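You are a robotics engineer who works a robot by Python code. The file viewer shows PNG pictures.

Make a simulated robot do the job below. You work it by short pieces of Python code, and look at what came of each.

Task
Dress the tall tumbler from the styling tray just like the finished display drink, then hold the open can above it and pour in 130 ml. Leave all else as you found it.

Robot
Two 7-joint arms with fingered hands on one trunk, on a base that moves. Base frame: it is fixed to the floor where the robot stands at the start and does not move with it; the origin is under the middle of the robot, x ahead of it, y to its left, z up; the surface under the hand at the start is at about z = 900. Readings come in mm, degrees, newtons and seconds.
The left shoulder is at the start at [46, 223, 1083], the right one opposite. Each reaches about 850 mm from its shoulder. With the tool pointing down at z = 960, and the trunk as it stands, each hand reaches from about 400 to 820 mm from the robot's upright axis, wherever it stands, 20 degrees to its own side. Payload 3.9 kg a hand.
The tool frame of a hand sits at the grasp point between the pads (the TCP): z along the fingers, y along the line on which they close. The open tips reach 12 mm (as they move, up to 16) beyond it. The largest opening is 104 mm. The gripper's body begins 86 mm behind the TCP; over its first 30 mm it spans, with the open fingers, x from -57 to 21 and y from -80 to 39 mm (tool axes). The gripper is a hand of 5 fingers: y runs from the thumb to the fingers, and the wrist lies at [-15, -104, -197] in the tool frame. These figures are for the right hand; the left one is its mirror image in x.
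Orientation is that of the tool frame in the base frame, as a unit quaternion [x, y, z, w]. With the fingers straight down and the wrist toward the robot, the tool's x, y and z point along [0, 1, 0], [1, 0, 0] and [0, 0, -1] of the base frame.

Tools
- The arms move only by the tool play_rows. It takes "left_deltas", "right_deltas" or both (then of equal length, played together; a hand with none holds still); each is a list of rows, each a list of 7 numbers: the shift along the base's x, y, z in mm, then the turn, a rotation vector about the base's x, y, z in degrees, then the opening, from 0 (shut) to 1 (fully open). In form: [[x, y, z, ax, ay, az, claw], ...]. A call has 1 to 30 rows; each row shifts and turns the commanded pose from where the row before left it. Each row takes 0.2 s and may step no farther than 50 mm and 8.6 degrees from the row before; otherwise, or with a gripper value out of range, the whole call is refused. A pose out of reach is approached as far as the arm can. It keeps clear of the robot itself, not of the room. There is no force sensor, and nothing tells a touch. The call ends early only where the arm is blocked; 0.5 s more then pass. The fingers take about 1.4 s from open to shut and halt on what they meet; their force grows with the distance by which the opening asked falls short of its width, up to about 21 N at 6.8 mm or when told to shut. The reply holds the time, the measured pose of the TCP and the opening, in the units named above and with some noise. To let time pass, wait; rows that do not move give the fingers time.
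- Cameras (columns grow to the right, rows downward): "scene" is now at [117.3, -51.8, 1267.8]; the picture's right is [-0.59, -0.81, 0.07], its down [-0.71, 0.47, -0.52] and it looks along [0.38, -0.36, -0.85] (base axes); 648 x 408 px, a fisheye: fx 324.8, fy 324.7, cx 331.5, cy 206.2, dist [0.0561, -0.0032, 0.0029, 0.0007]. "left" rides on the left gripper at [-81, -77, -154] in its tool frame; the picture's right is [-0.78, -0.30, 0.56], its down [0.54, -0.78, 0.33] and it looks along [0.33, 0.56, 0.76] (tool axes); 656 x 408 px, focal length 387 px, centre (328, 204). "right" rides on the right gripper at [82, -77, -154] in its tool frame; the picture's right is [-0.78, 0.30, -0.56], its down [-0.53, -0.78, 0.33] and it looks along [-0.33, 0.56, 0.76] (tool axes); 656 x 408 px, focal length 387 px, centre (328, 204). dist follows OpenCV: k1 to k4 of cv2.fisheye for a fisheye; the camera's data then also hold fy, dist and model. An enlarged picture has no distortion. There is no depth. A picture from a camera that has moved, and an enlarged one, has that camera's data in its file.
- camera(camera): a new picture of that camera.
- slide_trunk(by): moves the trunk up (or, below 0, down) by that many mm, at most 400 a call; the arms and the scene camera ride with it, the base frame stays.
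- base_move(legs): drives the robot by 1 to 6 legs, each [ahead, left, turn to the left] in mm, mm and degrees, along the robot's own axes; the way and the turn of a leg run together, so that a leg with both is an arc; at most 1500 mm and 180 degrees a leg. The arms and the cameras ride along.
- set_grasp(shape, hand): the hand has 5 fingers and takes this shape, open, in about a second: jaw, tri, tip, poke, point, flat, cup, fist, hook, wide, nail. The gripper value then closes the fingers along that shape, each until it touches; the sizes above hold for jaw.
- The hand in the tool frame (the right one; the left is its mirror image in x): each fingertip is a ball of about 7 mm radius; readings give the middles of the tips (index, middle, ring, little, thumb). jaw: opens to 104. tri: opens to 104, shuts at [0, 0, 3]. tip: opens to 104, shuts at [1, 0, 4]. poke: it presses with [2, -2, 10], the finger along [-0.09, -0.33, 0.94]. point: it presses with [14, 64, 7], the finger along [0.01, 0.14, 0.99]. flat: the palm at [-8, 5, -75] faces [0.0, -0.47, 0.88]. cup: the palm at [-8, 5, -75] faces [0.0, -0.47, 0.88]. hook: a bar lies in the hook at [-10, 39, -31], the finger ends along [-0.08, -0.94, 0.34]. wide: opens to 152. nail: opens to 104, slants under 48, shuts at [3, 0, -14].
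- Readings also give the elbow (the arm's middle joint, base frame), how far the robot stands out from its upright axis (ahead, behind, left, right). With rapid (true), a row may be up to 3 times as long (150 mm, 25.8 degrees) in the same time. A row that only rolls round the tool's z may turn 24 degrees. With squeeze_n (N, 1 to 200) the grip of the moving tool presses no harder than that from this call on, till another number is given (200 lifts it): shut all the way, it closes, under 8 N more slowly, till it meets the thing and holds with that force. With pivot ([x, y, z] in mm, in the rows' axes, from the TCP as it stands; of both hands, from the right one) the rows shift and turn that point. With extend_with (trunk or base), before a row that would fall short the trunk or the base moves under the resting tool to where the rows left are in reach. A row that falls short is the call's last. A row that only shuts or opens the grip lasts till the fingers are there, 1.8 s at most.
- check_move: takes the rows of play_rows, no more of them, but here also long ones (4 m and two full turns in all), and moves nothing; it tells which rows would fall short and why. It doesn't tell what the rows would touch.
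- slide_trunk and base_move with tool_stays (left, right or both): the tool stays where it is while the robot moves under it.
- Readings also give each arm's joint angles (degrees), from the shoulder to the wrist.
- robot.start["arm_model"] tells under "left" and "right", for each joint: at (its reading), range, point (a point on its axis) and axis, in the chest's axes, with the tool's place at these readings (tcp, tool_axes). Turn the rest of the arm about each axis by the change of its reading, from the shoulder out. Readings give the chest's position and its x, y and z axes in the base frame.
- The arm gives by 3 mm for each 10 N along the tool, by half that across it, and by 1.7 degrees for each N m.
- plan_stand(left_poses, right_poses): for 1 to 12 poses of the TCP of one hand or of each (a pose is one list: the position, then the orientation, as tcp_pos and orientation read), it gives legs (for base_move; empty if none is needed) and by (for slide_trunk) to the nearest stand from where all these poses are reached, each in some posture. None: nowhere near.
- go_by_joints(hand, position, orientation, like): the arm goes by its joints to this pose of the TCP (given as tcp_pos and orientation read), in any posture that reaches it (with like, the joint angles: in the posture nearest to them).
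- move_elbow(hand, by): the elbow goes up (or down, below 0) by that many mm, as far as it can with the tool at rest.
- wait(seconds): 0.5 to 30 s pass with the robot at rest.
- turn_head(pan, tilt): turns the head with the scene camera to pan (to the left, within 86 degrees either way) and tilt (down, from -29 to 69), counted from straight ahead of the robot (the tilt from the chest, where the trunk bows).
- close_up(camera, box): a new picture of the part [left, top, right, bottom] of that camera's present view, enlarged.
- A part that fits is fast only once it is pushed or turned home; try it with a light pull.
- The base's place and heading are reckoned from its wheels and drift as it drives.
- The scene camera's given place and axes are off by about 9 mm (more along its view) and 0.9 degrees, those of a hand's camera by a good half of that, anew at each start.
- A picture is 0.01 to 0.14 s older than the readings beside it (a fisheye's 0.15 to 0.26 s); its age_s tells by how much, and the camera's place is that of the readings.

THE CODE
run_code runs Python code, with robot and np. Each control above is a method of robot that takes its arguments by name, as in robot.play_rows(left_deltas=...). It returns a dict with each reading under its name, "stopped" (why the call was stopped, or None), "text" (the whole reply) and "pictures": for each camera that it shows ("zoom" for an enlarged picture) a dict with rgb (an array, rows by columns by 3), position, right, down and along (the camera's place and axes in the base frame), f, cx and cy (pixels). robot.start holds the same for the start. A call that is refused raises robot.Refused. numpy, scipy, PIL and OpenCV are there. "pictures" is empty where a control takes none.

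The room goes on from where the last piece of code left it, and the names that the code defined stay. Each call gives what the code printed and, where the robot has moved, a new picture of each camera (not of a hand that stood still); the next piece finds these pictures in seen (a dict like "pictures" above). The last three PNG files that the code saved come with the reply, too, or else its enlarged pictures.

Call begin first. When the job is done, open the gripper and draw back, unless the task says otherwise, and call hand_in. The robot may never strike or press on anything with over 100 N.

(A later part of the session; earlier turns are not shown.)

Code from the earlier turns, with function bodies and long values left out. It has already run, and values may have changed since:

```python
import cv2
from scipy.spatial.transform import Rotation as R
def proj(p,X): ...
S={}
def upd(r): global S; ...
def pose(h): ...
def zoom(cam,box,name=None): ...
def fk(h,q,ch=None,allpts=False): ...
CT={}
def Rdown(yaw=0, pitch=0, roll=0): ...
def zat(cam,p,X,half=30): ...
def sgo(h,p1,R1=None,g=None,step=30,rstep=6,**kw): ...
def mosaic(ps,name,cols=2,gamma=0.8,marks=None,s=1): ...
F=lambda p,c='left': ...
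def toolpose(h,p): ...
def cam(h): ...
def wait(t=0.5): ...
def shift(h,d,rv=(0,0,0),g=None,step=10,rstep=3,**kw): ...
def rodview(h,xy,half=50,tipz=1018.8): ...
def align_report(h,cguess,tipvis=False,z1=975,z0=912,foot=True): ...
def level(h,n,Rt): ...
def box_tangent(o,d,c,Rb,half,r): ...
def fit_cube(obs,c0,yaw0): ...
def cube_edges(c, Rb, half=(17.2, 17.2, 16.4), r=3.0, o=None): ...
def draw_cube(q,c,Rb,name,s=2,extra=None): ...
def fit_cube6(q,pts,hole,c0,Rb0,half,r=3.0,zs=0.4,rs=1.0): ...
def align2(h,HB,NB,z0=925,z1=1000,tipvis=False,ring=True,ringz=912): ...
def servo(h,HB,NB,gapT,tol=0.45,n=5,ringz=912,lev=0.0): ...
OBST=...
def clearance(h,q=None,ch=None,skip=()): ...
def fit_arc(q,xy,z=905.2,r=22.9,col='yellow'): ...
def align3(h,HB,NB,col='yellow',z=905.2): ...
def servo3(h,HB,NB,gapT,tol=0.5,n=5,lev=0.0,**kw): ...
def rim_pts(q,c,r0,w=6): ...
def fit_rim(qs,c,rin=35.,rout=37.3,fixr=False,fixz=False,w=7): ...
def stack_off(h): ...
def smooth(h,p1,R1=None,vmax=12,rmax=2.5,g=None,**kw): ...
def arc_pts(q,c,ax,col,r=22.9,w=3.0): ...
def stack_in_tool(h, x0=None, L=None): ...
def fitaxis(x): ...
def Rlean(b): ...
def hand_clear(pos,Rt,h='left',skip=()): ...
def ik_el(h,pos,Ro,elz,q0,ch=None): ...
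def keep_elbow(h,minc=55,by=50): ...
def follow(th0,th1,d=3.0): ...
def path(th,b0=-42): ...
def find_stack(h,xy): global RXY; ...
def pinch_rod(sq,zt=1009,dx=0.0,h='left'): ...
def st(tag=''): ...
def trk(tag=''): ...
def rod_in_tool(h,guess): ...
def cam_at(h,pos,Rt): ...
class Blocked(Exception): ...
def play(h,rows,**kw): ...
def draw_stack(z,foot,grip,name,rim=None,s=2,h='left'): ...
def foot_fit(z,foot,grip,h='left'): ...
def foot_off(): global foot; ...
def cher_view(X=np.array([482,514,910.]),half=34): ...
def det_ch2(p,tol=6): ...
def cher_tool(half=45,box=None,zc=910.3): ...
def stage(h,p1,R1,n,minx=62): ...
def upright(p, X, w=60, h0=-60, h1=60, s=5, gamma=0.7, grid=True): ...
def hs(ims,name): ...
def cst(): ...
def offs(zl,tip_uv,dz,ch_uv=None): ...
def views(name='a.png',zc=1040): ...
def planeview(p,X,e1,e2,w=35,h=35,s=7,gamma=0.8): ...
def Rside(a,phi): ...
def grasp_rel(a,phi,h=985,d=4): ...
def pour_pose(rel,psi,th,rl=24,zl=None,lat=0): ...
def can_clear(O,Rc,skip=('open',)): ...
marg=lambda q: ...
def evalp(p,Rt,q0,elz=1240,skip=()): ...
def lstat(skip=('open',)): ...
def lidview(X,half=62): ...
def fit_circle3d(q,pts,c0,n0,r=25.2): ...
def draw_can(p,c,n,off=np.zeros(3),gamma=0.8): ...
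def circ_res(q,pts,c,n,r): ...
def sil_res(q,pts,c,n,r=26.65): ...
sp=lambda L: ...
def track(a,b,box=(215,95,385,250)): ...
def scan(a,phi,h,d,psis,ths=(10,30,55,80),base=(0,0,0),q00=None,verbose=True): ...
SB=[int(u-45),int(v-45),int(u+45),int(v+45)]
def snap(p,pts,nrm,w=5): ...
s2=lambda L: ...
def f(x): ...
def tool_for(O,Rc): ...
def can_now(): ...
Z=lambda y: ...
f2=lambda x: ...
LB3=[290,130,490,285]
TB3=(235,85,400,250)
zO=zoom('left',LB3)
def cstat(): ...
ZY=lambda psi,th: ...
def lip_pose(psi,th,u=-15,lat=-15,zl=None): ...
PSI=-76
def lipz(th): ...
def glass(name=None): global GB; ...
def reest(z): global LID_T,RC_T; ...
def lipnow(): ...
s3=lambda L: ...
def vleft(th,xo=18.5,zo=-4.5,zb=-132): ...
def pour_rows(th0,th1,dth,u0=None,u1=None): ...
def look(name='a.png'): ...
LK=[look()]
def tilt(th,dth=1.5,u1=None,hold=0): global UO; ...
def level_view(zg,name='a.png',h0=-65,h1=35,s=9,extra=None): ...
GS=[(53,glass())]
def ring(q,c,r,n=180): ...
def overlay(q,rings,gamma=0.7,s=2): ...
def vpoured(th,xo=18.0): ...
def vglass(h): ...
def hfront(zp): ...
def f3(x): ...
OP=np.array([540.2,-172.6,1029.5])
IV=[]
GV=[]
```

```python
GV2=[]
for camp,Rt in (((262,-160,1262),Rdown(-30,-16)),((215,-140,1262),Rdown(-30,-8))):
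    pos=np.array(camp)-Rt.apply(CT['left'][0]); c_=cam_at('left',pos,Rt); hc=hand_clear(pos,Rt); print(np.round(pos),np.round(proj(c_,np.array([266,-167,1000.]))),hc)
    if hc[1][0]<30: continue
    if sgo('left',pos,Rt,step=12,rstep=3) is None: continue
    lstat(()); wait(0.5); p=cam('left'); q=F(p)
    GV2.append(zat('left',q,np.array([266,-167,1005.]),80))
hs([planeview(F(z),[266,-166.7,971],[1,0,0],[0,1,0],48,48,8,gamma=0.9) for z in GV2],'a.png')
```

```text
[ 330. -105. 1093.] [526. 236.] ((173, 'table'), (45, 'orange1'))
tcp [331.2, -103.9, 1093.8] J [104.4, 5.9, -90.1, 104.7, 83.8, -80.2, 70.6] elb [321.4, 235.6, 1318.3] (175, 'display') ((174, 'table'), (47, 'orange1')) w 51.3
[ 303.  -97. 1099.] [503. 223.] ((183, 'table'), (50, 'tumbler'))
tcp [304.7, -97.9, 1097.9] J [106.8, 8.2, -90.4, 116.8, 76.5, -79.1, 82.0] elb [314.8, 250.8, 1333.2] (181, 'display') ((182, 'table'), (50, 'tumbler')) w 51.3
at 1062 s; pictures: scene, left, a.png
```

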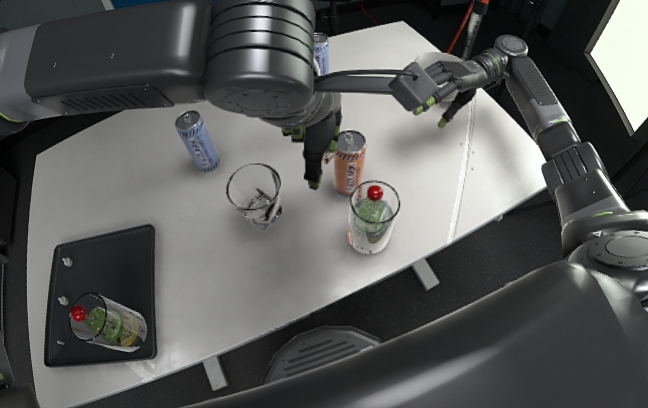

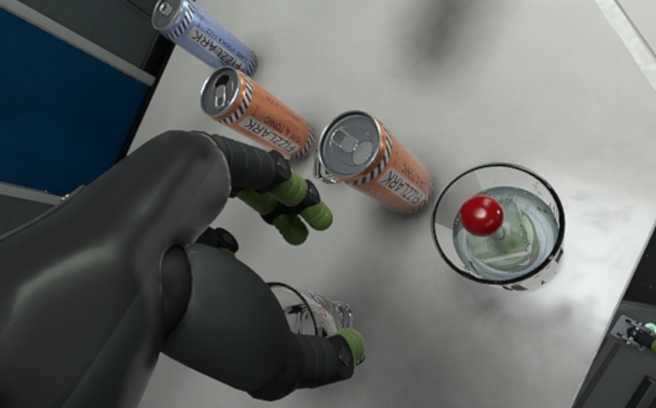

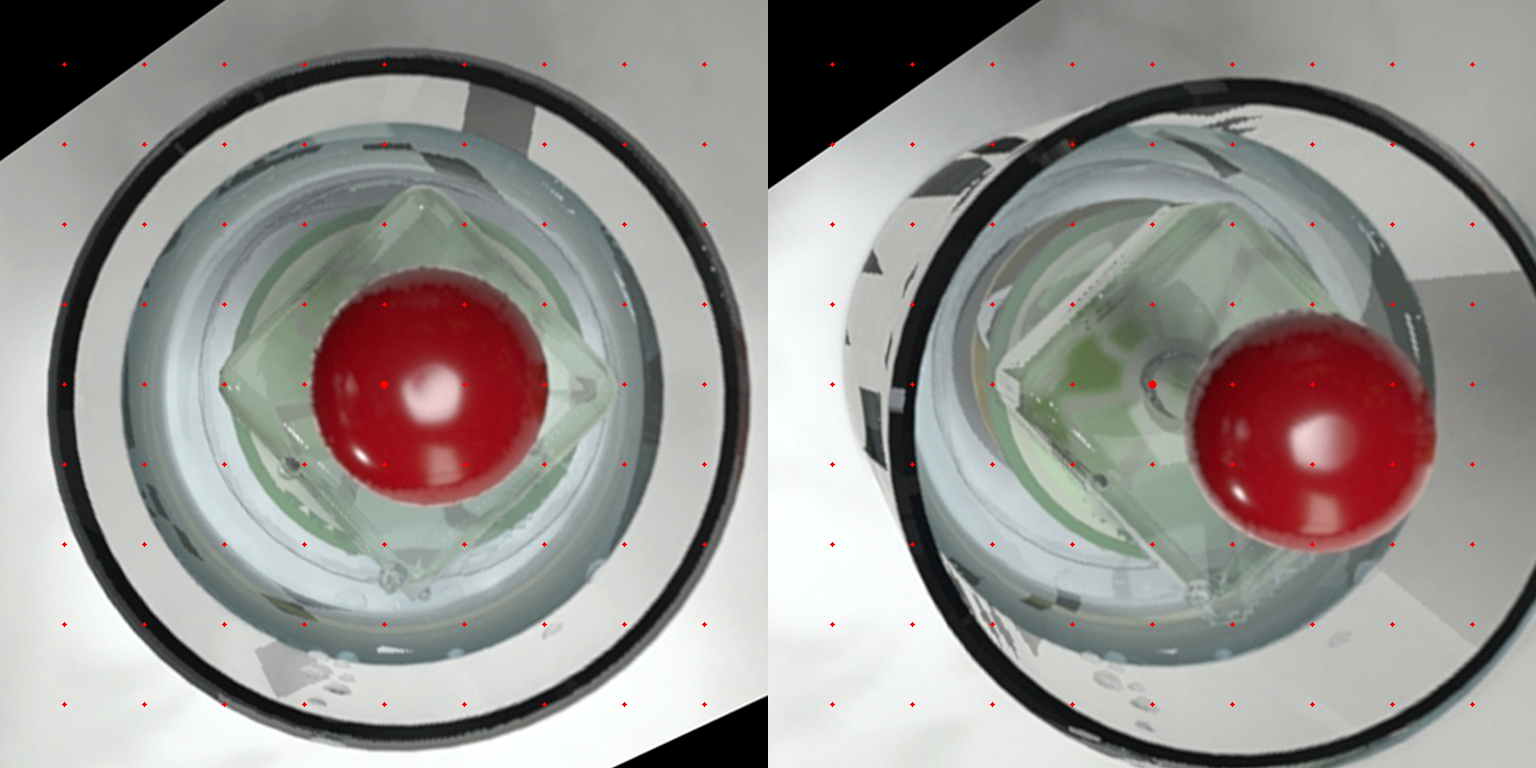

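```python
sgo('left',(340,-100,1160),Rdown(-30,-4),step=15)
sgo('left',(530,-130,1150),Rdown(-15),g=1.0,step=20); lstat(())
CAN=np.array([533.0,-163.2,1034.]); OM=-53; A_,PHI=-97,30
pg,Rg,_,_=grasp_rel(A_,PHI,970,-2)
p0,R0=pose('left'); rv=(Rg*R0.inv()).as_rotvec(); p1=np.array([pg[0],pg[1]+3,1105])
for k in (0.33,0.66,1):
    sgo('left',p0+(p1-p0)*k,R.from_rotvec(rv*k)*R0,step=15,rstep=4); lstat(())
for zz in (1060,1025):
    if S['left_elbow'][2]<1190: upd(robot.move_elbow(hand='left',by=1200-S['left_elbow'][2]))
    sgo('left',(pg[0],pg[1]+2,zz),Rg,step=8); lstat()
z,i1=lidview(CAN); z2=zoom('scene',SB); hs([i1,z2['rgb']],'a.png')
```

```text
tcp [530.9, -129.7, 1148.0] J [106.0, -1.1, -92.1, 70.8, 73.7, -73.3, 61.0] elb [319.2, 194.5, 1326.4] (181, 'display') ((236, 'table'), (102, 'open')) w 97.5
tcp [530.7, -139.2, 1134.4] J [98.2, 7.5, -87.2, 79.0, 70.0, -61.4, 72.1] elb [330.3, 245.7, 1285.6] (156, 'display') ((221, 'table'), (87, 'open')) w 97.5
tcp [531.8, -148.6, 1118.3] J [87.8, 13.9, -83.3, 84.1, 64.7, -47.0, 81.7] elb [324.5, 284.2, 1233.2] (123, 'display') ((203, 'table'), (69, 'open')) w 97.5
tcp [533.5, -157.9, 1106.8] J [77.3, 17.6, -79.2, 86.8, 56.5, -31.7, 92.9] elb [316.4, 304.9, 1167.8] (64, 'display') ((186, 'table'), (56, 'open')) w 97.5
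tcp [532.3, -159.4, 1059.6] J [77.5, 17.4, -89.1, 84.4, 49.4, -22.2, 102.3] elb [313.0, 302.3, 1170.7] (70, 'display') ((138, 'table'), (80, 'blueL')) w 97.5
tcp [533.0, -158.5, 1025.0] J [78.2, 16.7, -95.5, 82.3, 41.6, -16.8, 112.1] elb [314.3, 296.5, 1172.4] (54, 'blueL') ((103, 'table'), (52, 'blueL')) w 97.5
at 1077 s; pictures: scene, left, a.png
```

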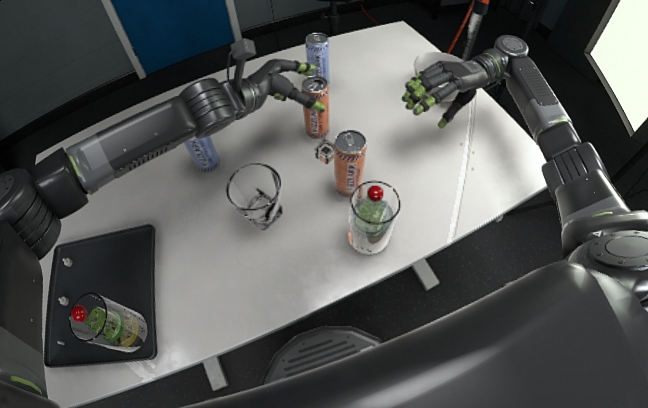

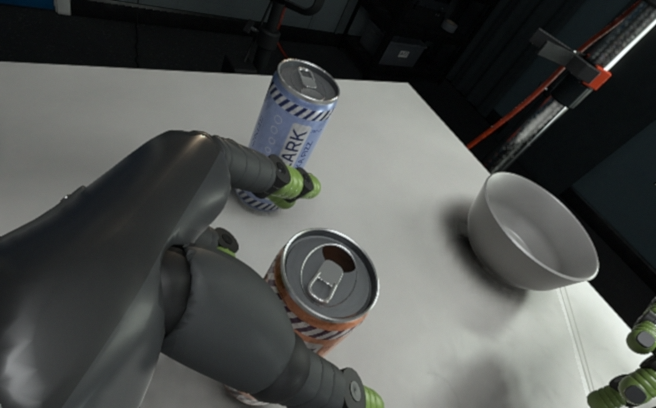

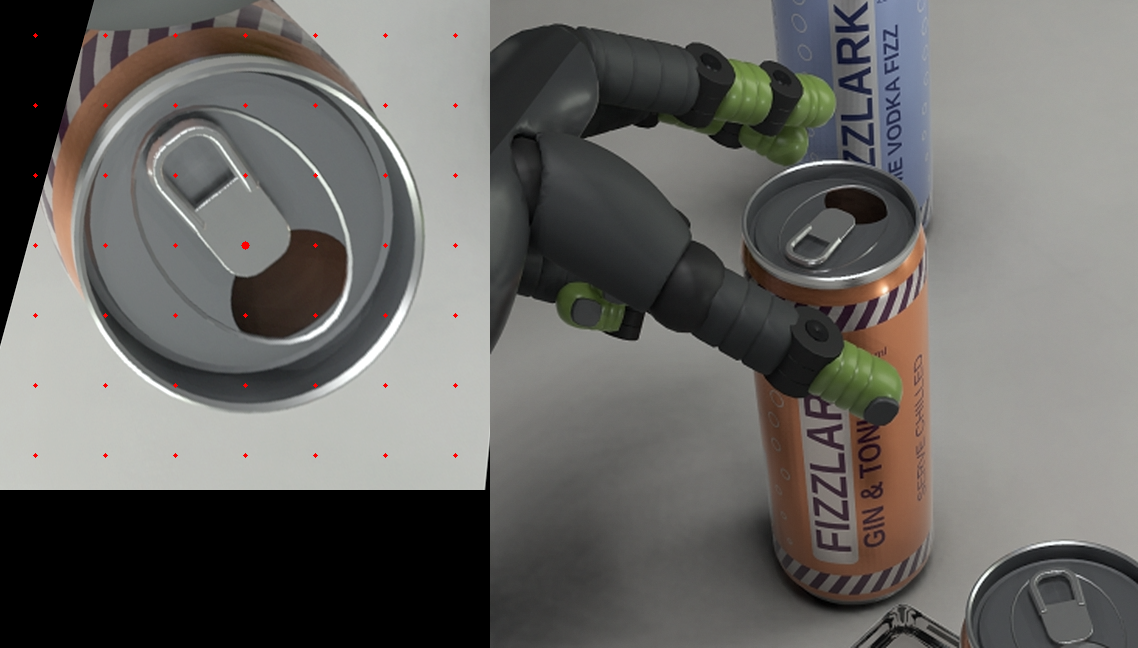

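```python
CAN=np.array([533.2,-162.3,1034.]); pg,Rg,_,_=grasp_rel(A_,PHI,970,-2.3)
upd(robot.move_elbow(hand='left',by=15))
sgo('left',(pg[0],pg[1],992),Rg,step=6); lstat()
if S['left_elbow'][2]<1160: upd(robot.move_elbow(hand='left',by=1168-S['left_elbow'][2]))
sgo('left',pg,Rg,step=4); lstat()
z=zoom('left',LB3); print(track(zO,z,TB3))
z_,i1=lidview(CAN,85); hs([i1,z['rgb']],'a.png')
```

```text
tcp [533.9, -161.1, 992.7] J [76.4, 15.3, -98.4, 79.3, 33.5, -13.5, 119.5] elb [314.5, 288.3, 1156.5] (33, 'blueL') ((71, 'table'), (31, 'blueL')) w 97.5
tcp [531.7, -160.5, 968.3] J [74.5, 14.5, -100.2, 76.6, 27.3, -10.5, 124.4] elb [312.4, 285.3, 1146.4] (21, 'blueL') ((47, 'table'), (21, 'blueL')) w 97.5
(np.float32(-2.8), np.float32(-8.7), 0.97)
at 1085 s; pictures: scene, left, a.png
```

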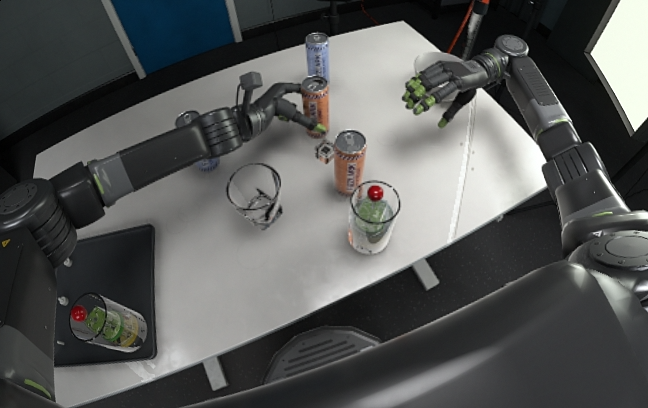

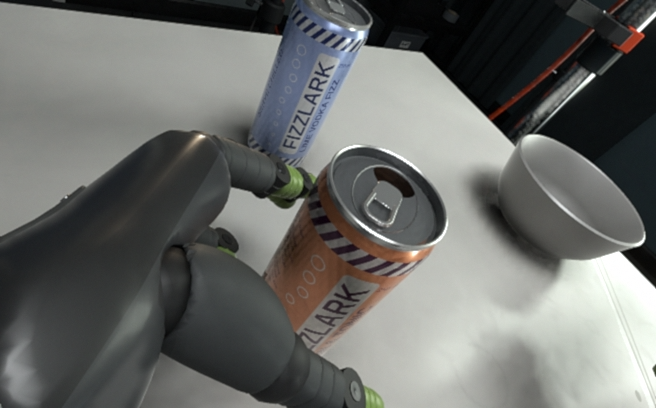

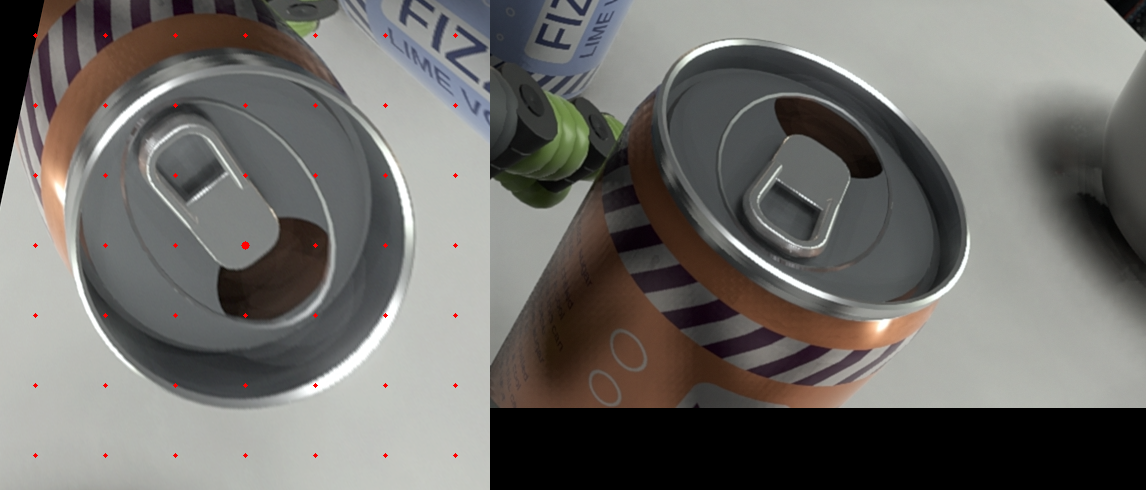

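```python
zO_old=zO; zO=z; t0,R0=toolpose('left',zO); CAN=np.array([532.8,-162.0,1034.])
LID_T=R0.inv().apply(CAN-t0); RC_T=R0.inv()*Z(OM); LID0,RC0=LID_T.copy(),RC_T; print(LID_T)
play('left',[[0,0,0,0,0,0,0.8],[0,0,0,0,0,0,0.65]],squeeze_n=4)
play('left',[[0,0,0,0,0,0,0.0]],squeeze_n=4); wait(0.5); cstat()
play('left',[[0,0,0,0,0,0,0.0]]*3,squeeze_n=15); wait(1); cstat()
shift('left',[0,0,10],step=2.5); cstat()
for k in range(3): wait(2); z=cstat()
print(S['left_fingertips']); z1=zoom('scene',SB); mosaic([z,z1],'a.png',2)
```

```text
[-58.97  -0.48 -31.94]
t 1091.3 lid [ 531.3 -162.1 1035.3] tilt 0.1 dir 60 oyaw -53 trk [5.9 9.3 0.9] w 44.0 J [  74.   14. -100.   77.   27.  -11.  124.] elb [ 312.  285. 1146.] (21, 'blueL')
t 1093.2 lid [ 531.1 -162.3 1035.3] tilt 0.1 dir 60 oyaw -53 trk [1.2 6.5 1. ] w 41.8 J [  74.   14. -100.   77.   27.  -11.  124.] elb [ 311.  287. 1149.] (21, 'blueL')
t 1094.4 lid [ 532.4 -162.4 1046.1] tilt 0.1 dir 60 oyaw -53 trk [-1.9  6.5  0.9] w 41.8 J [  76.   15. -101.   78.   28.  -11.  125.] elb [ 314.  288. 1154.] (25, 'blueL')
t 1096.4 lid [ 532.2 -162.5 1045.8] tilt 0.1 dir 60 oyaw -53 trk [-1.9  6.4  0.9] w 41.8 J [  76.   15. -101.   78.   28.  -11.  125.] elb [ 314.  288. 1154.] (24, 'blueL')
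t 1098.4 lid [ 532.2 -162.5 1045.8] tilt 0.1 dir 60 oyaw -53 trk [ 0.8 13.5  0.8] w 41.5 J [  76.   15. -101.   78.   28.  -11.  125.] elb [ 314.  288. 1154.] (24, 'blueL')
t 1100.4 lid [ 532.2 -162.5 1045.8] tilt 0.1 dir 60 oyaw -53 trk [-6.8  9.9  0.8] w 40.9 J [  76.   15. -101.   78.   28.  -11.  125.] elb [ 314.  288. 1154.] (24, 'blueL')
[[-9.0, 27.0, 3.6], [8.8, 27.7, 4.2], [24.8, -5.5, -64.5], [36.8, -6.1, -70.1], [0.1, -30.7, 3.3]]
at 1100 s; pictures: scene, left, a.png
```

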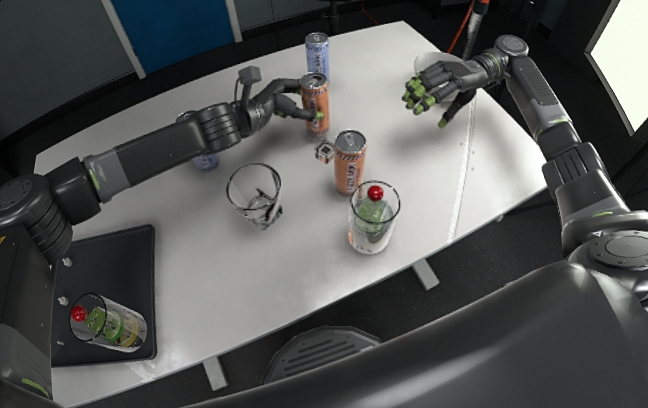

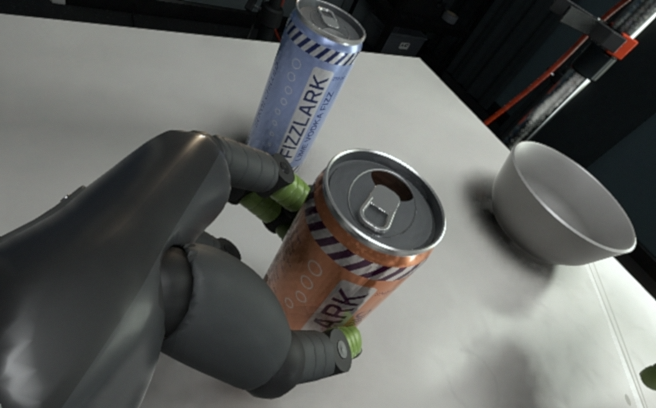

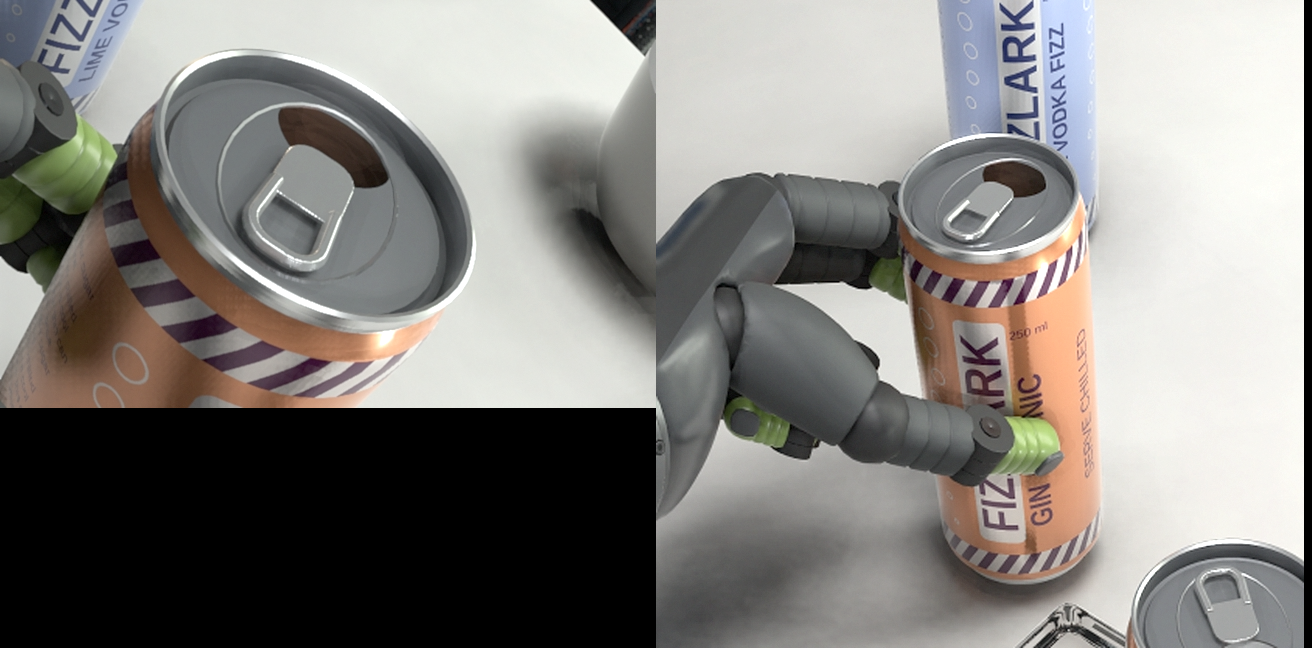

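```python
smooth('left',*tool_for((532,-160,1110),Z(-54)),vmax=8); cstat()
smooth('left',*tool_for((525,-150,1215),ZY(-60,15)),vmax=12,rmax=2); cstat()
smooth('left',*tool_for((400,-105,1215),ZY(-70,25)),vmax=12,rmax=2); cstat()
smooth('left',*tool_for((270,-110,1175),ZY(-76,38)),vmax=10,rmax=2); z=cstat()
print(reest(z))
smooth('left',*tool_for(*lip_pose(PSI,55,-25,-17,1075)),vmax=7,rmax=2); cstat()
smooth('left',*tool_for(*lip_pose(PSI,66,-15,-17.5,1049)),vmax=3,rmax=1.2); cstat(); print(lipnow())
TH=[66.0]; UO=[-15,-17.5]
LK.append(look())
```

```text
t 1103.4 lid [ 532.8 -158.7 1110.8] tilt 0.3 dir 152 oyaw -54 trk [-5.2  9.1  0.8] w 40.4 J [  88.   16. -107.   83.   33.  -11.  131.] elb [ 323.  292. 1226.] (63, 'blueL')
t 1106.6 lid [ 524.8 -150.9 1214.3] tilt 14.8 dir -60 oyaw -60 trk [-8.1 15.   0.7] w 41.6 J [ 130.   -1. -147.   81.   38.   20.  171.] elb [ 268.  204. 1437.] (205, 'blueL')
NOT REACHABLE left hand would fall short: row 7 (row 7: joint 3, 7 at its end (1 is at the shoulder); short by 8.0 mm and 2.0 degrees; another posture of the arm reaches the last pose; with extend_with the robot looks for a place from which the rows are in reach)
left fingertips at the last pose, as now bent (bas
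t 1106.6 lid [ 524.8 -150.9 1214.3] tilt 14.8 dir -60 oyaw -60 trk [-8.1 15.   0.7] w 41.6 J [ 130.   -1. -147.   81.   38.   20.  171.] elb [ 268.  204. 1437.] (205, 'blueL')
NOT REACHABLE left hand would fall short: row 4 (row 4: joint 3, 7 at its end (1 is at the shoulder); short by 10.0 mm and 2.0 degrees; another posture of the arm reaches the last pose; with extend_with the robot looks for a place from which the rows are in reach)
left fingertips at the last pose, as now bent (ba
t 1106.6 lid [ 524.8 -150.9 1214.3] tilt 14.8 dir -60 oyaw -60 trk [-8.1 15.   0.7] w 41.6 J [ 130.   -1. -147.   81.   38.   20.  171.] elb [ 268.  204. 1437.] (205, 'blueL')
(array([ 1.6, -3. , -2.4]), np.float64(3.5), 0.67)
NOT REACHABLE left hand would fall short: row 1, 2, 3, 4, 5, 6, 7, 8 (row 1: joint 3, 7 at its end (1 is at the shoulder); short by 18.0 mm and 4.0 degrees; another posture of the arm reaches the last pose; with extend_with the robot looks for a place from which the rows are in reach)
left fingertips at the last 
t 1106.6 lid [ 522.7 -147.4 1215.2] tilt 11.3 dir -60 oyaw -60 trk [-8.1 15.   0.7] w 41.6 J [ 130.   -1. -147.   81.   38.   20.  171.] elb [ 268.  204. 1437.] (205, 'blueL')
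NOT REACHABLE left hand would fall short: row 1, 2, 3, 4, 5, 6, 7, 8 (row 1: joint 3, 7 at its end (1 is at the shoulder); short by 28.0 mm and 6.0 degrees; another posture of the arm reaches the last pose; with extend_with the robot looks for a place from which the rows are in reach)
left fingertips at the last 
t 1106.6 lid [ 522.7 -147.4 1215.2] tilt 11.3 dir -60 oyaw -60 trk [-8.1 15.   0.7] w 41.6 J [ 130.   -1. -147.   81.   38.   20.  171.] elb [ 268.  204. 1437.] (205, 'blueL')
[  67.1  260.5 1210.3]
at 1107 s; pictures: scene, left, a.png, b.png
```

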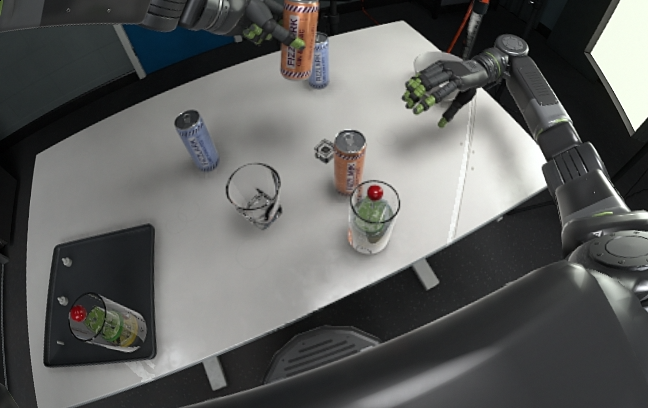

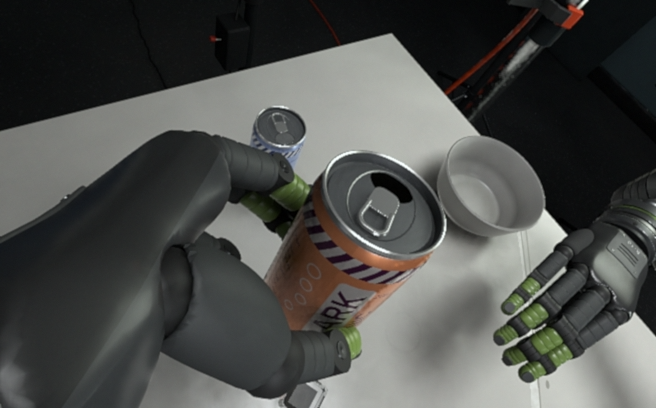

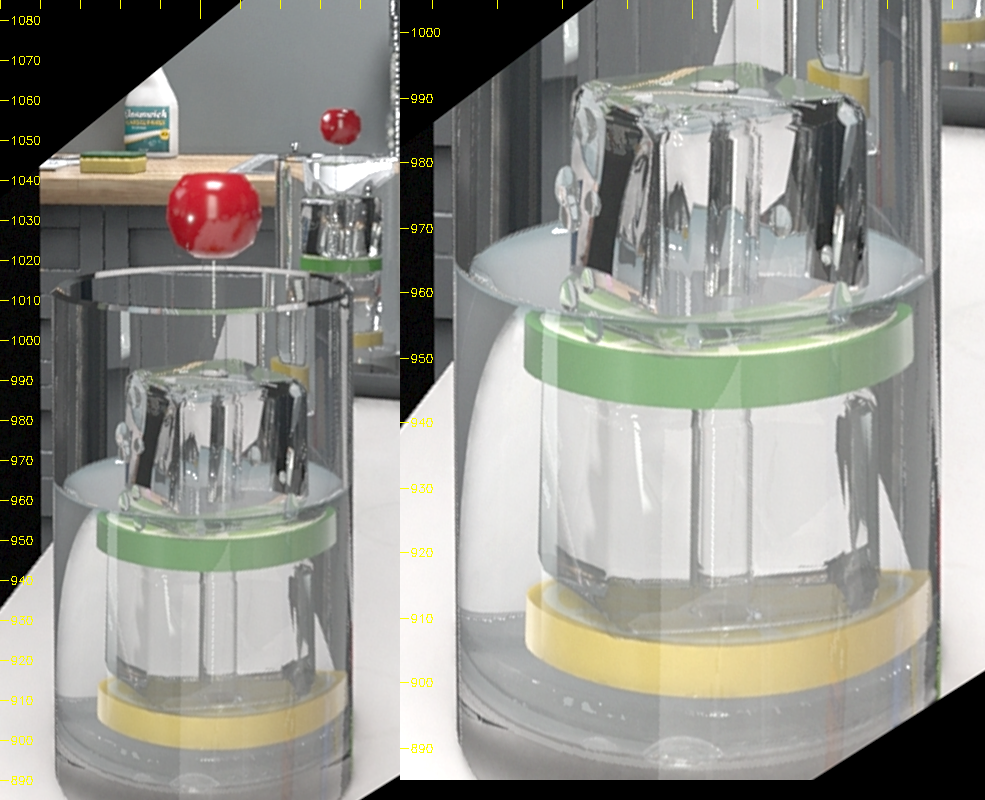

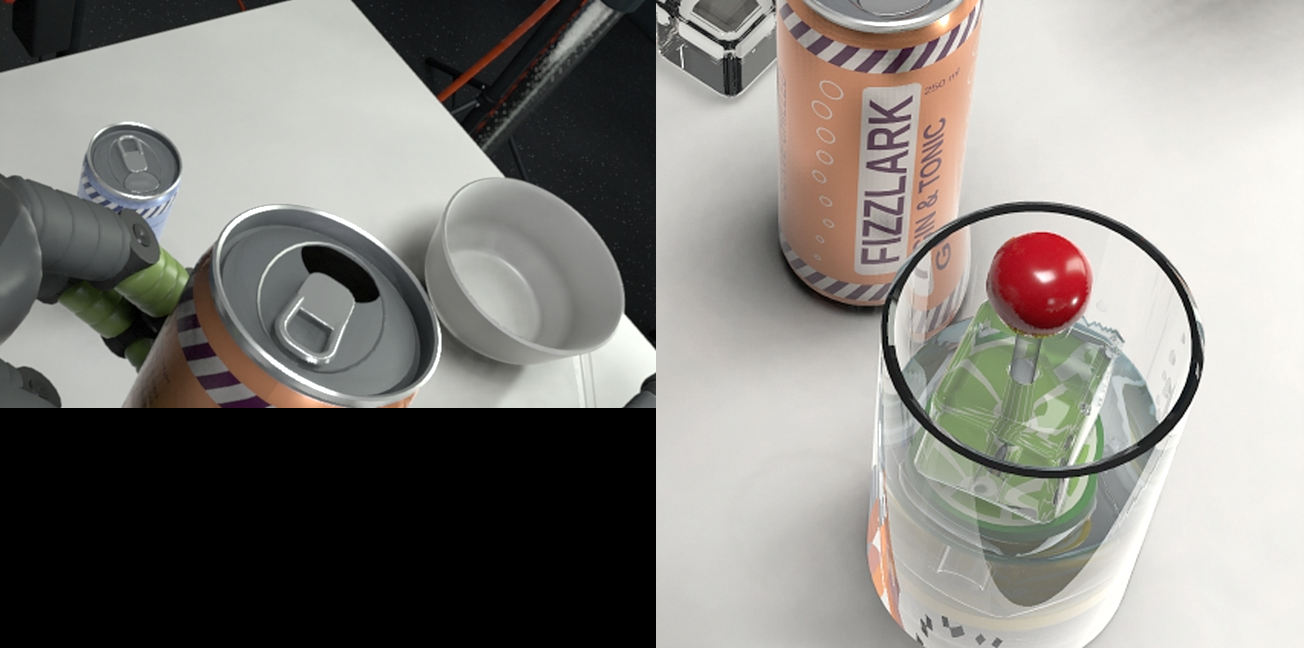

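```python
LID_T,RC_T=LID0.copy(),RC0
q=np.array(S['left_joint angles'],float); t,Rt=pose('left')
for ez in (1437,1420,1400,1380,1360,1340,1300,1260):
    q,e=ik_el('left',t,Rt,ez,q); _,_,pts=fk('left',q,None,allpts=True); print(ez,round(e,1),np.round(q),np.round(pts[3]))
q=np.array([88,17,-78,81,86,-45,71.])
for ez in (1260,1300,1340,1360,1380,1400,1420,1437):
    q,e=ik_el('left',t,Rt,ez,q); _,_,pts=fk('left',q,None,allpts=True); print(ez,round(e,1),np.round(q),np.round(pts[3]))
```

```text
1437 0.0 [ 130.   -2. -147.   80.   39.   20.  171.] [ 269.  202. 1434.]
1420 0.0 [ 129.   -1. -146.   80.   37.   20.  172.] [ 270.  205. 1433.]
1400 0.1 [ 129.   -1. -146.   80.   37.   20.  172.] [ 270.  205. 1432.]
1380 0.2 [ 129.   -1. -146.   80.   36.   20.  172.] [ 270.  205. 1432.]
1360 0.3 [ 129.   -1. -146.   80.   36.   20.  172.] [ 270.  205. 1432.]
1340 0.3 [ 129.   -1. -146.   80.   36.   20.  172.] [ 270.  206. 1432.]
1300 0.5 [ 129.   -1. -146.   80.   36.   20.  172.] [ 270.  206. 1432.]
1260 0.6 [ 129.   -1. -146.   80.   36.   20.  172.] [ 270.  206. 1432.]
1260 0.0 [ 94.  17. -87.  80.  94. -43.  71.] [ 324.  301. 1260.]
1300 0.0 [102.  17. -99.  80. 104. -35.  69.] [ 319.  299. 1300.]
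1340 0.0 [ 110.   14. -111.   80.  119.  -27.   63.] [ 311.  288. 1340.]
1360 0.0 [ 114.   13. -118.   80.  130.  -23.   56.] [ 305.  279. 1360.]
1380 0.0 [ 118.   10. -125.   80.  146.  -19.   46.] [ 299.  266. 1380.]
1400 0.0 [ 122.    8. -131.   80.  164.  -17.   32.] [ 291.  252. 1397.]
1420 0.1 [ 122.    8. -131.   80.  164.  -17.   32.] [ 291.  252. 1398.]
1437 0.2 [ 122.    8. -131.   80.  164.  -17.   32.] [ 291.  252. 1398.]
at 1107 s; pictures: none, as the robot has not moved
```

```python
def self_motion(t,Rt,q,ezs):
    out=[]
    for ez in ezs:
        q,e=ik_el('left',t,Rt,ez,q); _,_,pts=fk('left',q,None,allpts=True); out.append((round(pts[3][2]),round(e,1),np.round(q).astype(int).tolist()))
    return out
for th,yaw,zz in ((0,-54,1200),(3,-55,1200),(6,-56,1200),(9,-58,1200),(0,-54,1150)):
    t_,R_=tool_for((528,-152,zz),ZY(yaw,th)); print(th,yaw,zz)
    for l in self_motion(t_,R_,np.array([125,0,-140,80,30,15,165.]),(1420,1390,1360,1330,1300,1260)): print('    ',l)
```

```text
0 -54 1200
     (1340, np.float64(0.4), [110, 13, -122, 88, 14, -6, 172])
     (1339, np.float64(0.3), [110, 13, -122, 88, 14, -6, 172])
     (1339, np.float64(0.1), [110, 13, -122, 88, 14, -6, 172])
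     (1330, np.float64(0.0), [109, 14, -119, 88, 30, -7, 154])
     (1300, np.float64(0.0), [103, 17, -111, 88, 55, -11, 122])
     (1260, np.float64(0.0), [95, 19, -100, 88, 63, -19, 105])
3 -55 1200
     (1360, np.float64(0.3), [114, 11, -126, 87, 18, -2, 172])
     (1359, np.float64(0.2), [114, 11, -126, 87, 18, -2, 172])
     (1359, np.float64(0.0), [114, 11, -126, 87, 18, -2, 172])
     (1330, np.float64(0.0), [108, 15, -118, 87, 72, -8, 111])
     (1300, np.float64(0.0), [103, 17, -109, 87, 75, -14, 101])
     (1260, np.float64(0.0), [95, 19, -98, 87, 74, -22, 94])
6 -56 1200
     (1419, np.float64(0.0), [127, -1, -147, 85, 90, 16, 119])
     (1390, np.float64(0.0), [120, 6, -135, 85, 67, 5, 131])
     (1378, np.float64(0.1), [118, 9, -131, 85, 23, 2, 172])
     (1378, np.float64(0.2), [118, 9, -131, 85, 23, 2, 172])
     (1377, np.float64(0.4), [118, 9, -131, 85, 23, 2, 172])
     (1377, np.float64(0.6), [118, 9, -131, 85, 22, 2, 172])
9 -58 1200
     (1420, np.float64(0.0), [127, -1, -147, 83, 68, 16, 140])
     (1394, np.float64(0.0), [121, 6, -136, 83, 26, 8, 172])
     (1394, np.float64(0.1), [121, 6, -135, 83, 26, 8, 172])
     (1394, np.float64(0.3), [121, 6, -135, 83, 26, 8, 172])
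     (1393, np.float64(0.4), [121, 6, -135, 83, 26, 8, 172])
     (1393, np.float64(0.6), [121, 6, -135, 83, 26, 8, 172])
0 -54 1150
     (1294, np.float64(0.7), [102, 14, -119, 86, 7, -8, 172])
     (1294, np.float64(0.5), [102, 14, -119, 86, 7, -8, 172])
     (1294, np.float64(0.4), [102, 14, -119, 86, 7, -8, 172])
     (1293, np.float64(0.2), [102, 14, -119, 86, 6, -8, 172])
     (1293, np.float64(0.0), [102, 14, -119, 86, 6, -8, 172])
     (1260, np.float64(0.0), [95, 17, -110, 86, 40, -11, 131])
at 1107 s; pictures: none, as the robot has not moved
```

```python
r=smooth('left',*tool_for((528,-152,1205),ZY(-55,7)),vmax=4,rmax=1.0); cstat()
r=smooth('left',*tool_for((528,-152,1200),ZY(-54,1)),vmax=4,rmax=0.8); cstat()
if S['left_joint angles'][5]<0:
    upd(robot.move_elbow(hand='left',by=1250-S['left_elbow'][2])); cstat()
```

```text
t 1109.5 lid [ 527.9 -152.4 1205.4] tilt 7.7 dir -56 oyaw -55 trk [-7.7 10.5  0.7] w 41.7 J [ 122.    7. -135.   86.   38.    4.  161.] elb [ 289.  252. 1398.] (175, 'blueL')
t 1112.2 lid [ 528.1 -151.2 1200.7] tilt 0.9 dir -42 oyaw -54 trk [-5.7 10.2  0.7] w 41.7 J [ 109.   15. -119.   88.   39.   -7.  145.] elb [ 312.  292. 1332.] (149, 'blueL')
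t 1113.7 lid [ 527.7 -151.8 1200.4] tilt 0.8 dir -53 oyaw -54 trk [-5.3  9.5  0.7] w 41.7 J [ 93.  20. -96.  88.  65. -22. 101.] elb [ 320.  317. 1249.] (135, 'display')
at 1114 s; pictures: scene, left, 1917_zoom.png, 1920_zoom.png, 1922_zoom.png
```

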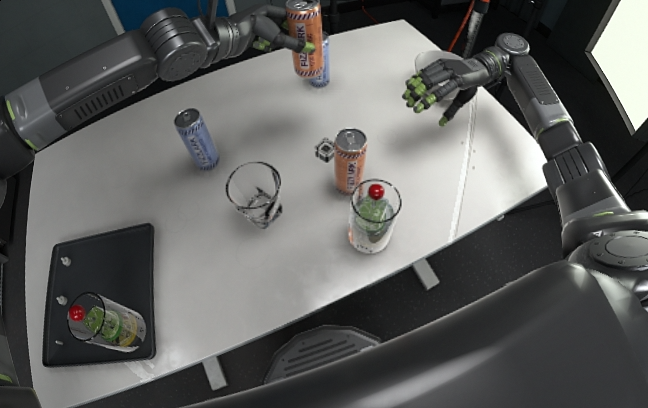

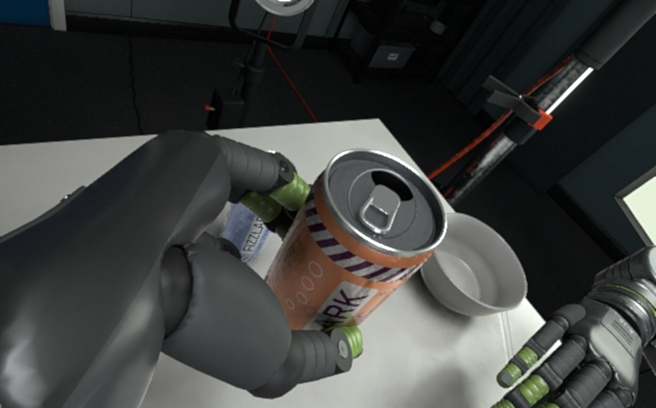

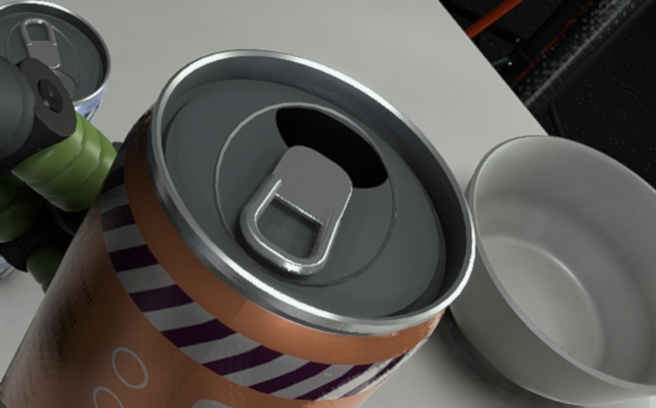

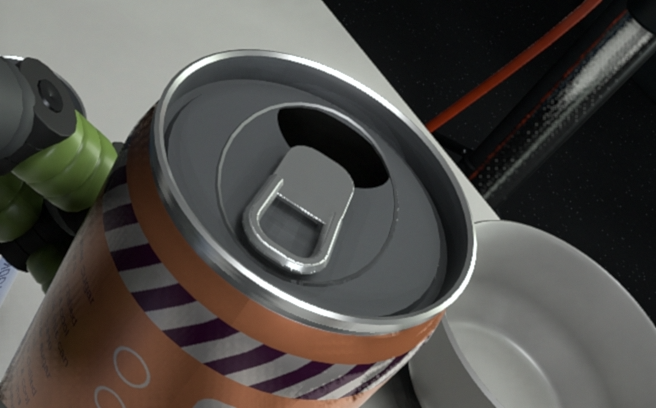

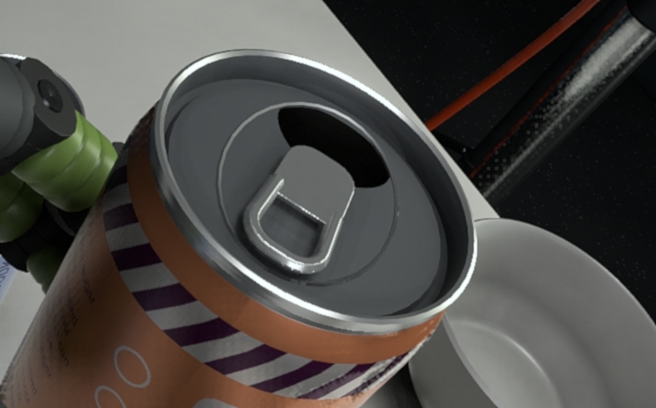

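```python
def must(r):
    if r is None: raise RuntimeError('refused')
LID_T=LID0+np.array([1.0,-1.2,-1.0])
must(smooth('left',*tool_for((515,-145,1212),ZY(-60,15)),vmax=12,rmax=1.5)); cstat()
must(smooth('left',*tool_for((400,-105,1215),ZY(-70,25)),vmax=12,rmax=2)); cstat()
must(smooth('left',*tool_for((270,-110,1175),ZY(-76,38)),vmax=10,rmax=2)); z=cstat()
must(smooth('left',*tool_for(*lip_pose(PSI,55,-25,-17,1075)),vmax=7,rmax=2)); cstat()
must(smooth('left',*tool_for(*lip_pose(PSI,66,-17,-17.5,1051)),vmax=3,rmax=1.2)); cstat(); print(lipnow())
TH=[66.0]; UO=[-17,-17.5]
LK.append(look())
```

```text
t 1117.2 lid [ 514.9 -144.5 1211.8] tilt 14.6 dir -60 oyaw -61 trk [-10.   10.    0.7] w 41.7 J [100.  19. -95.  84.  99. -37.  71.] elb [ 314.  310. 1285.] (155, 'display')
t 1120.7 lid [ 399.8 -105.7 1217.5] tilt 25.1 dir -70 oyaw -70 trk [-12.1   1.2   0.7] w 41.4 J [106.  29. -95. 104. 104. -48.  73.] elb [ 287.  364. 1316.] (170, 'display')
t 1125.1 lid [ 269.7 -109.8 1174.3] tilt 37.9 dir -77 oyaw -76 trk [-16.6   8.3   0.6] w 41.1 J [113.  26. -98. 122. 102. -54.  88.] elb [ 281.  348. 1351.] (184, 'display')
t 1128.5 lid [ 241.3 -133.4 1095. ] tilt 55.0 dir -76 oyaw -76 trk [-20.1   7.2   0.6] w 41.1 J [ 113.   11. -104.  118.  103.  -60.   96.] elb [ 307.  264. 1360.] (191, 'display')
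t 1131.8 lid [ 242.5 -144.9 1073.9] tilt 66.1 dir -76 oyaw -76 trk [-27.6   2.2   0.5] w 40.7 J [ 113.    3. -105.  109.  111.  -69.   93.] elb [ 310.  217. 1361.] (176, 'tumbler')
[ -16.6  -17.6 1050.8]
at 1132 s; pictures: scene, left, a.png, b.png
```

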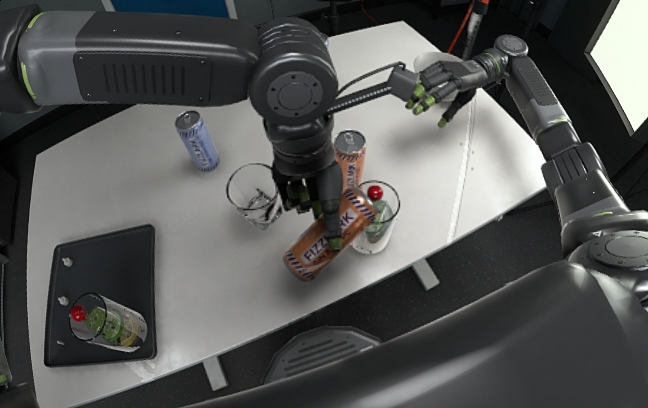

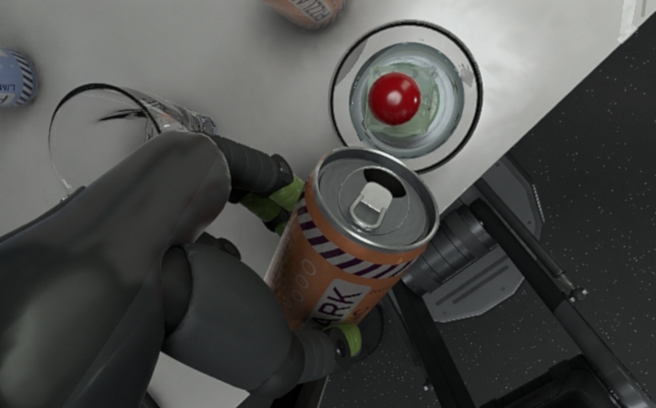

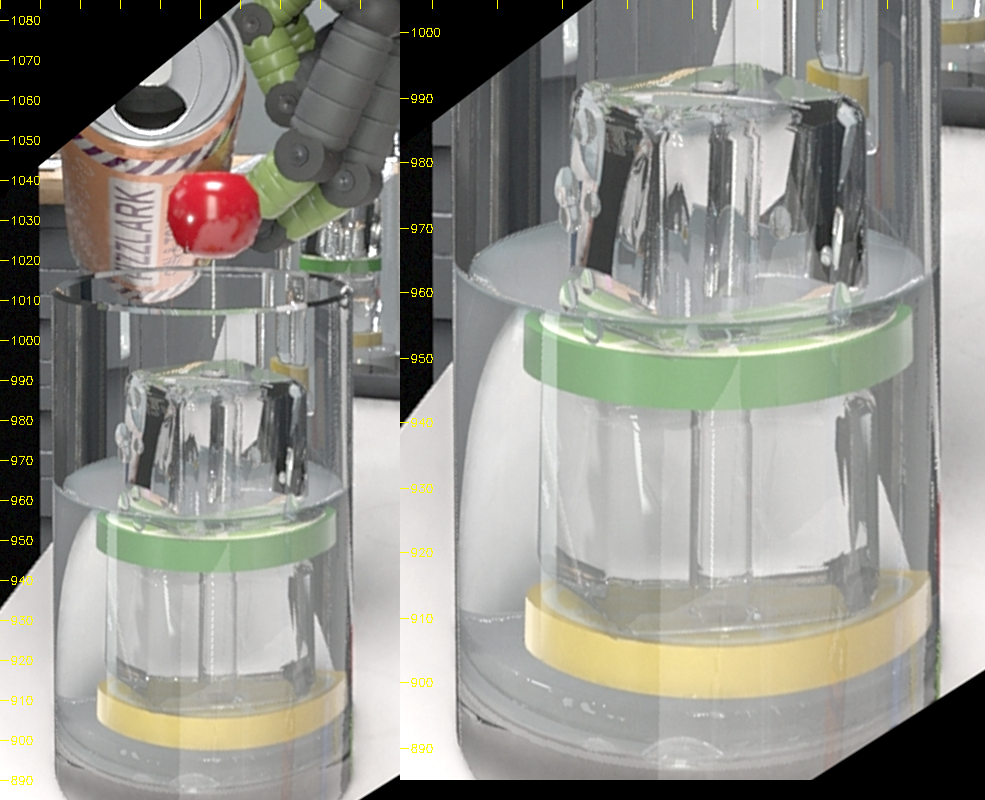

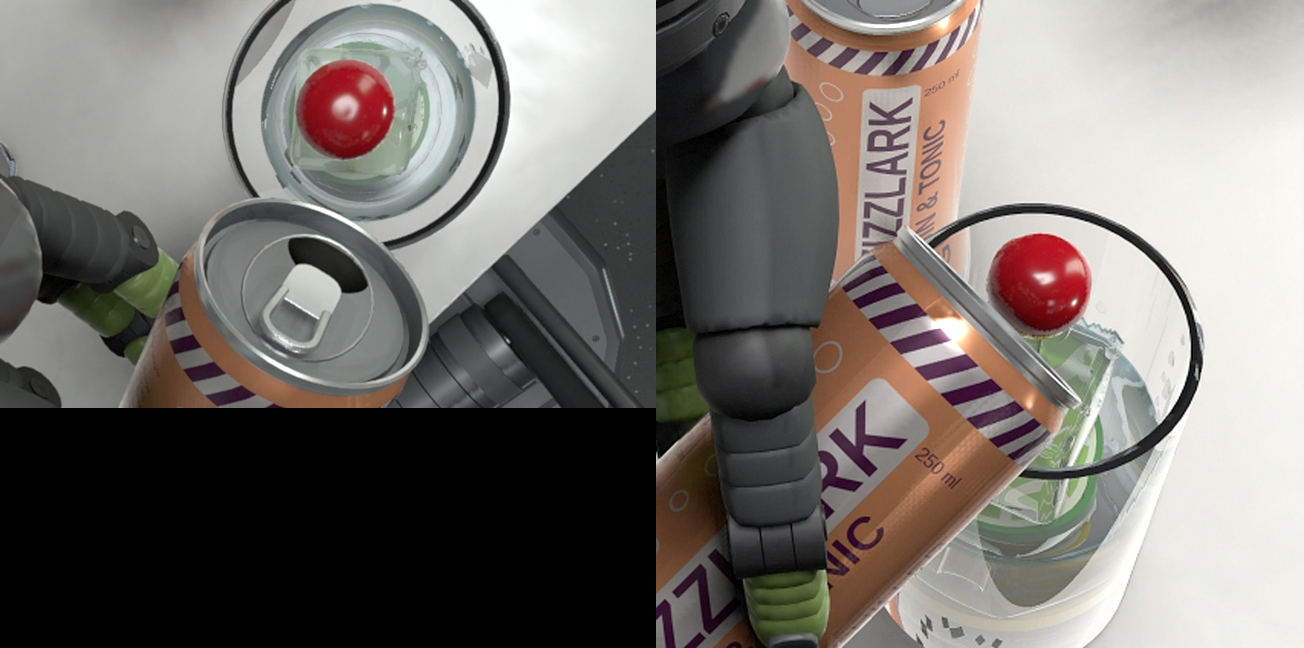

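```python
def lev_img(zg): return upright(zg,[257,-168,950],42,-25,30,7,grid=False)
def tmatch(a,b,box,rx=14,ry=40):
    g=lambda im:cv2.GaussianBlur(cv2.cvtColor(im,cv2.COLOR_RGB2GRAY).astype(np.float32),(0,0),1.0)
    e=lambda im:np.clip(cv2.Sobel(g(im),cv2.CV_32F,0,1),-25,25)
    l,t_,r_,b_=box; B=e(b)[t_-ry:b_+ry,l-rx:r_+rx]; m=cv2.matchTemplate(B,e(a)[t_:b_,l:r_],cv2.TM_CCOEFF_NORMED); _,mx,_,(x,y)=cv2.minMaxLoc(m)
    if 0<y<m.shape[0]-1: y=y+0.5*(m[y-1,x]-m[y+1,x])/(m[y-1,x]-2*m[y,x]+m[y+1,x])
    return (y-ry)/7,mx
LREF=lev_img(glass())
def rise(zg):
    im=lev_img(zg); s0=tmatch(LREF,im,(130,225,500,285)); a=tmatch(LREF,im,(40,60,135,160)); b=tmatch(LREF,im,(490,60,565,150))
    return [round(float((s0[0]-x[0])*0.97*2.46),1) for x in (a,b)],[round(float(x[1]),2) for x in (s0,a,b)]
for nm,zg in GS[-3:]: print(nm,rise(zg))
rows=pour_rows(66,75,0.8,UO,[-13,-19.5])
for r_ in rows: r_[2]-=3/len(rows)
play('left',rows); TH.append(75); UO=[-13,-19.5]; wait(1); cstat(); print(lipnow(),rise(glass()))
LK.append(look())
```

```text
77.5 ([-5.6, -5.5], [0.83, 0.74, 0.66])
78.2 ([-0.1, -0.1], [0.84, 0.87, 0.76])
end ([0.0, 0.0], [0.82, 0.87, 0.83])
t 1135.7 lid [ 241.7 -151.5 1073.8] tilt 75.2 dir -76 oyaw -75 trk [-25.7   2.2   0.5] w 40.7 J [ 108.   -2. -100.  101.  112.  -84.   93.] elb [ 316.  194. 1336.] (175, 'tumbler')
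[ -14.2  -19.8 1049.5] ([0.0, -0.1], [0.87, 0.88, 0.8])
at 1136 s; pictures: scene, left, a.png, b.png
```

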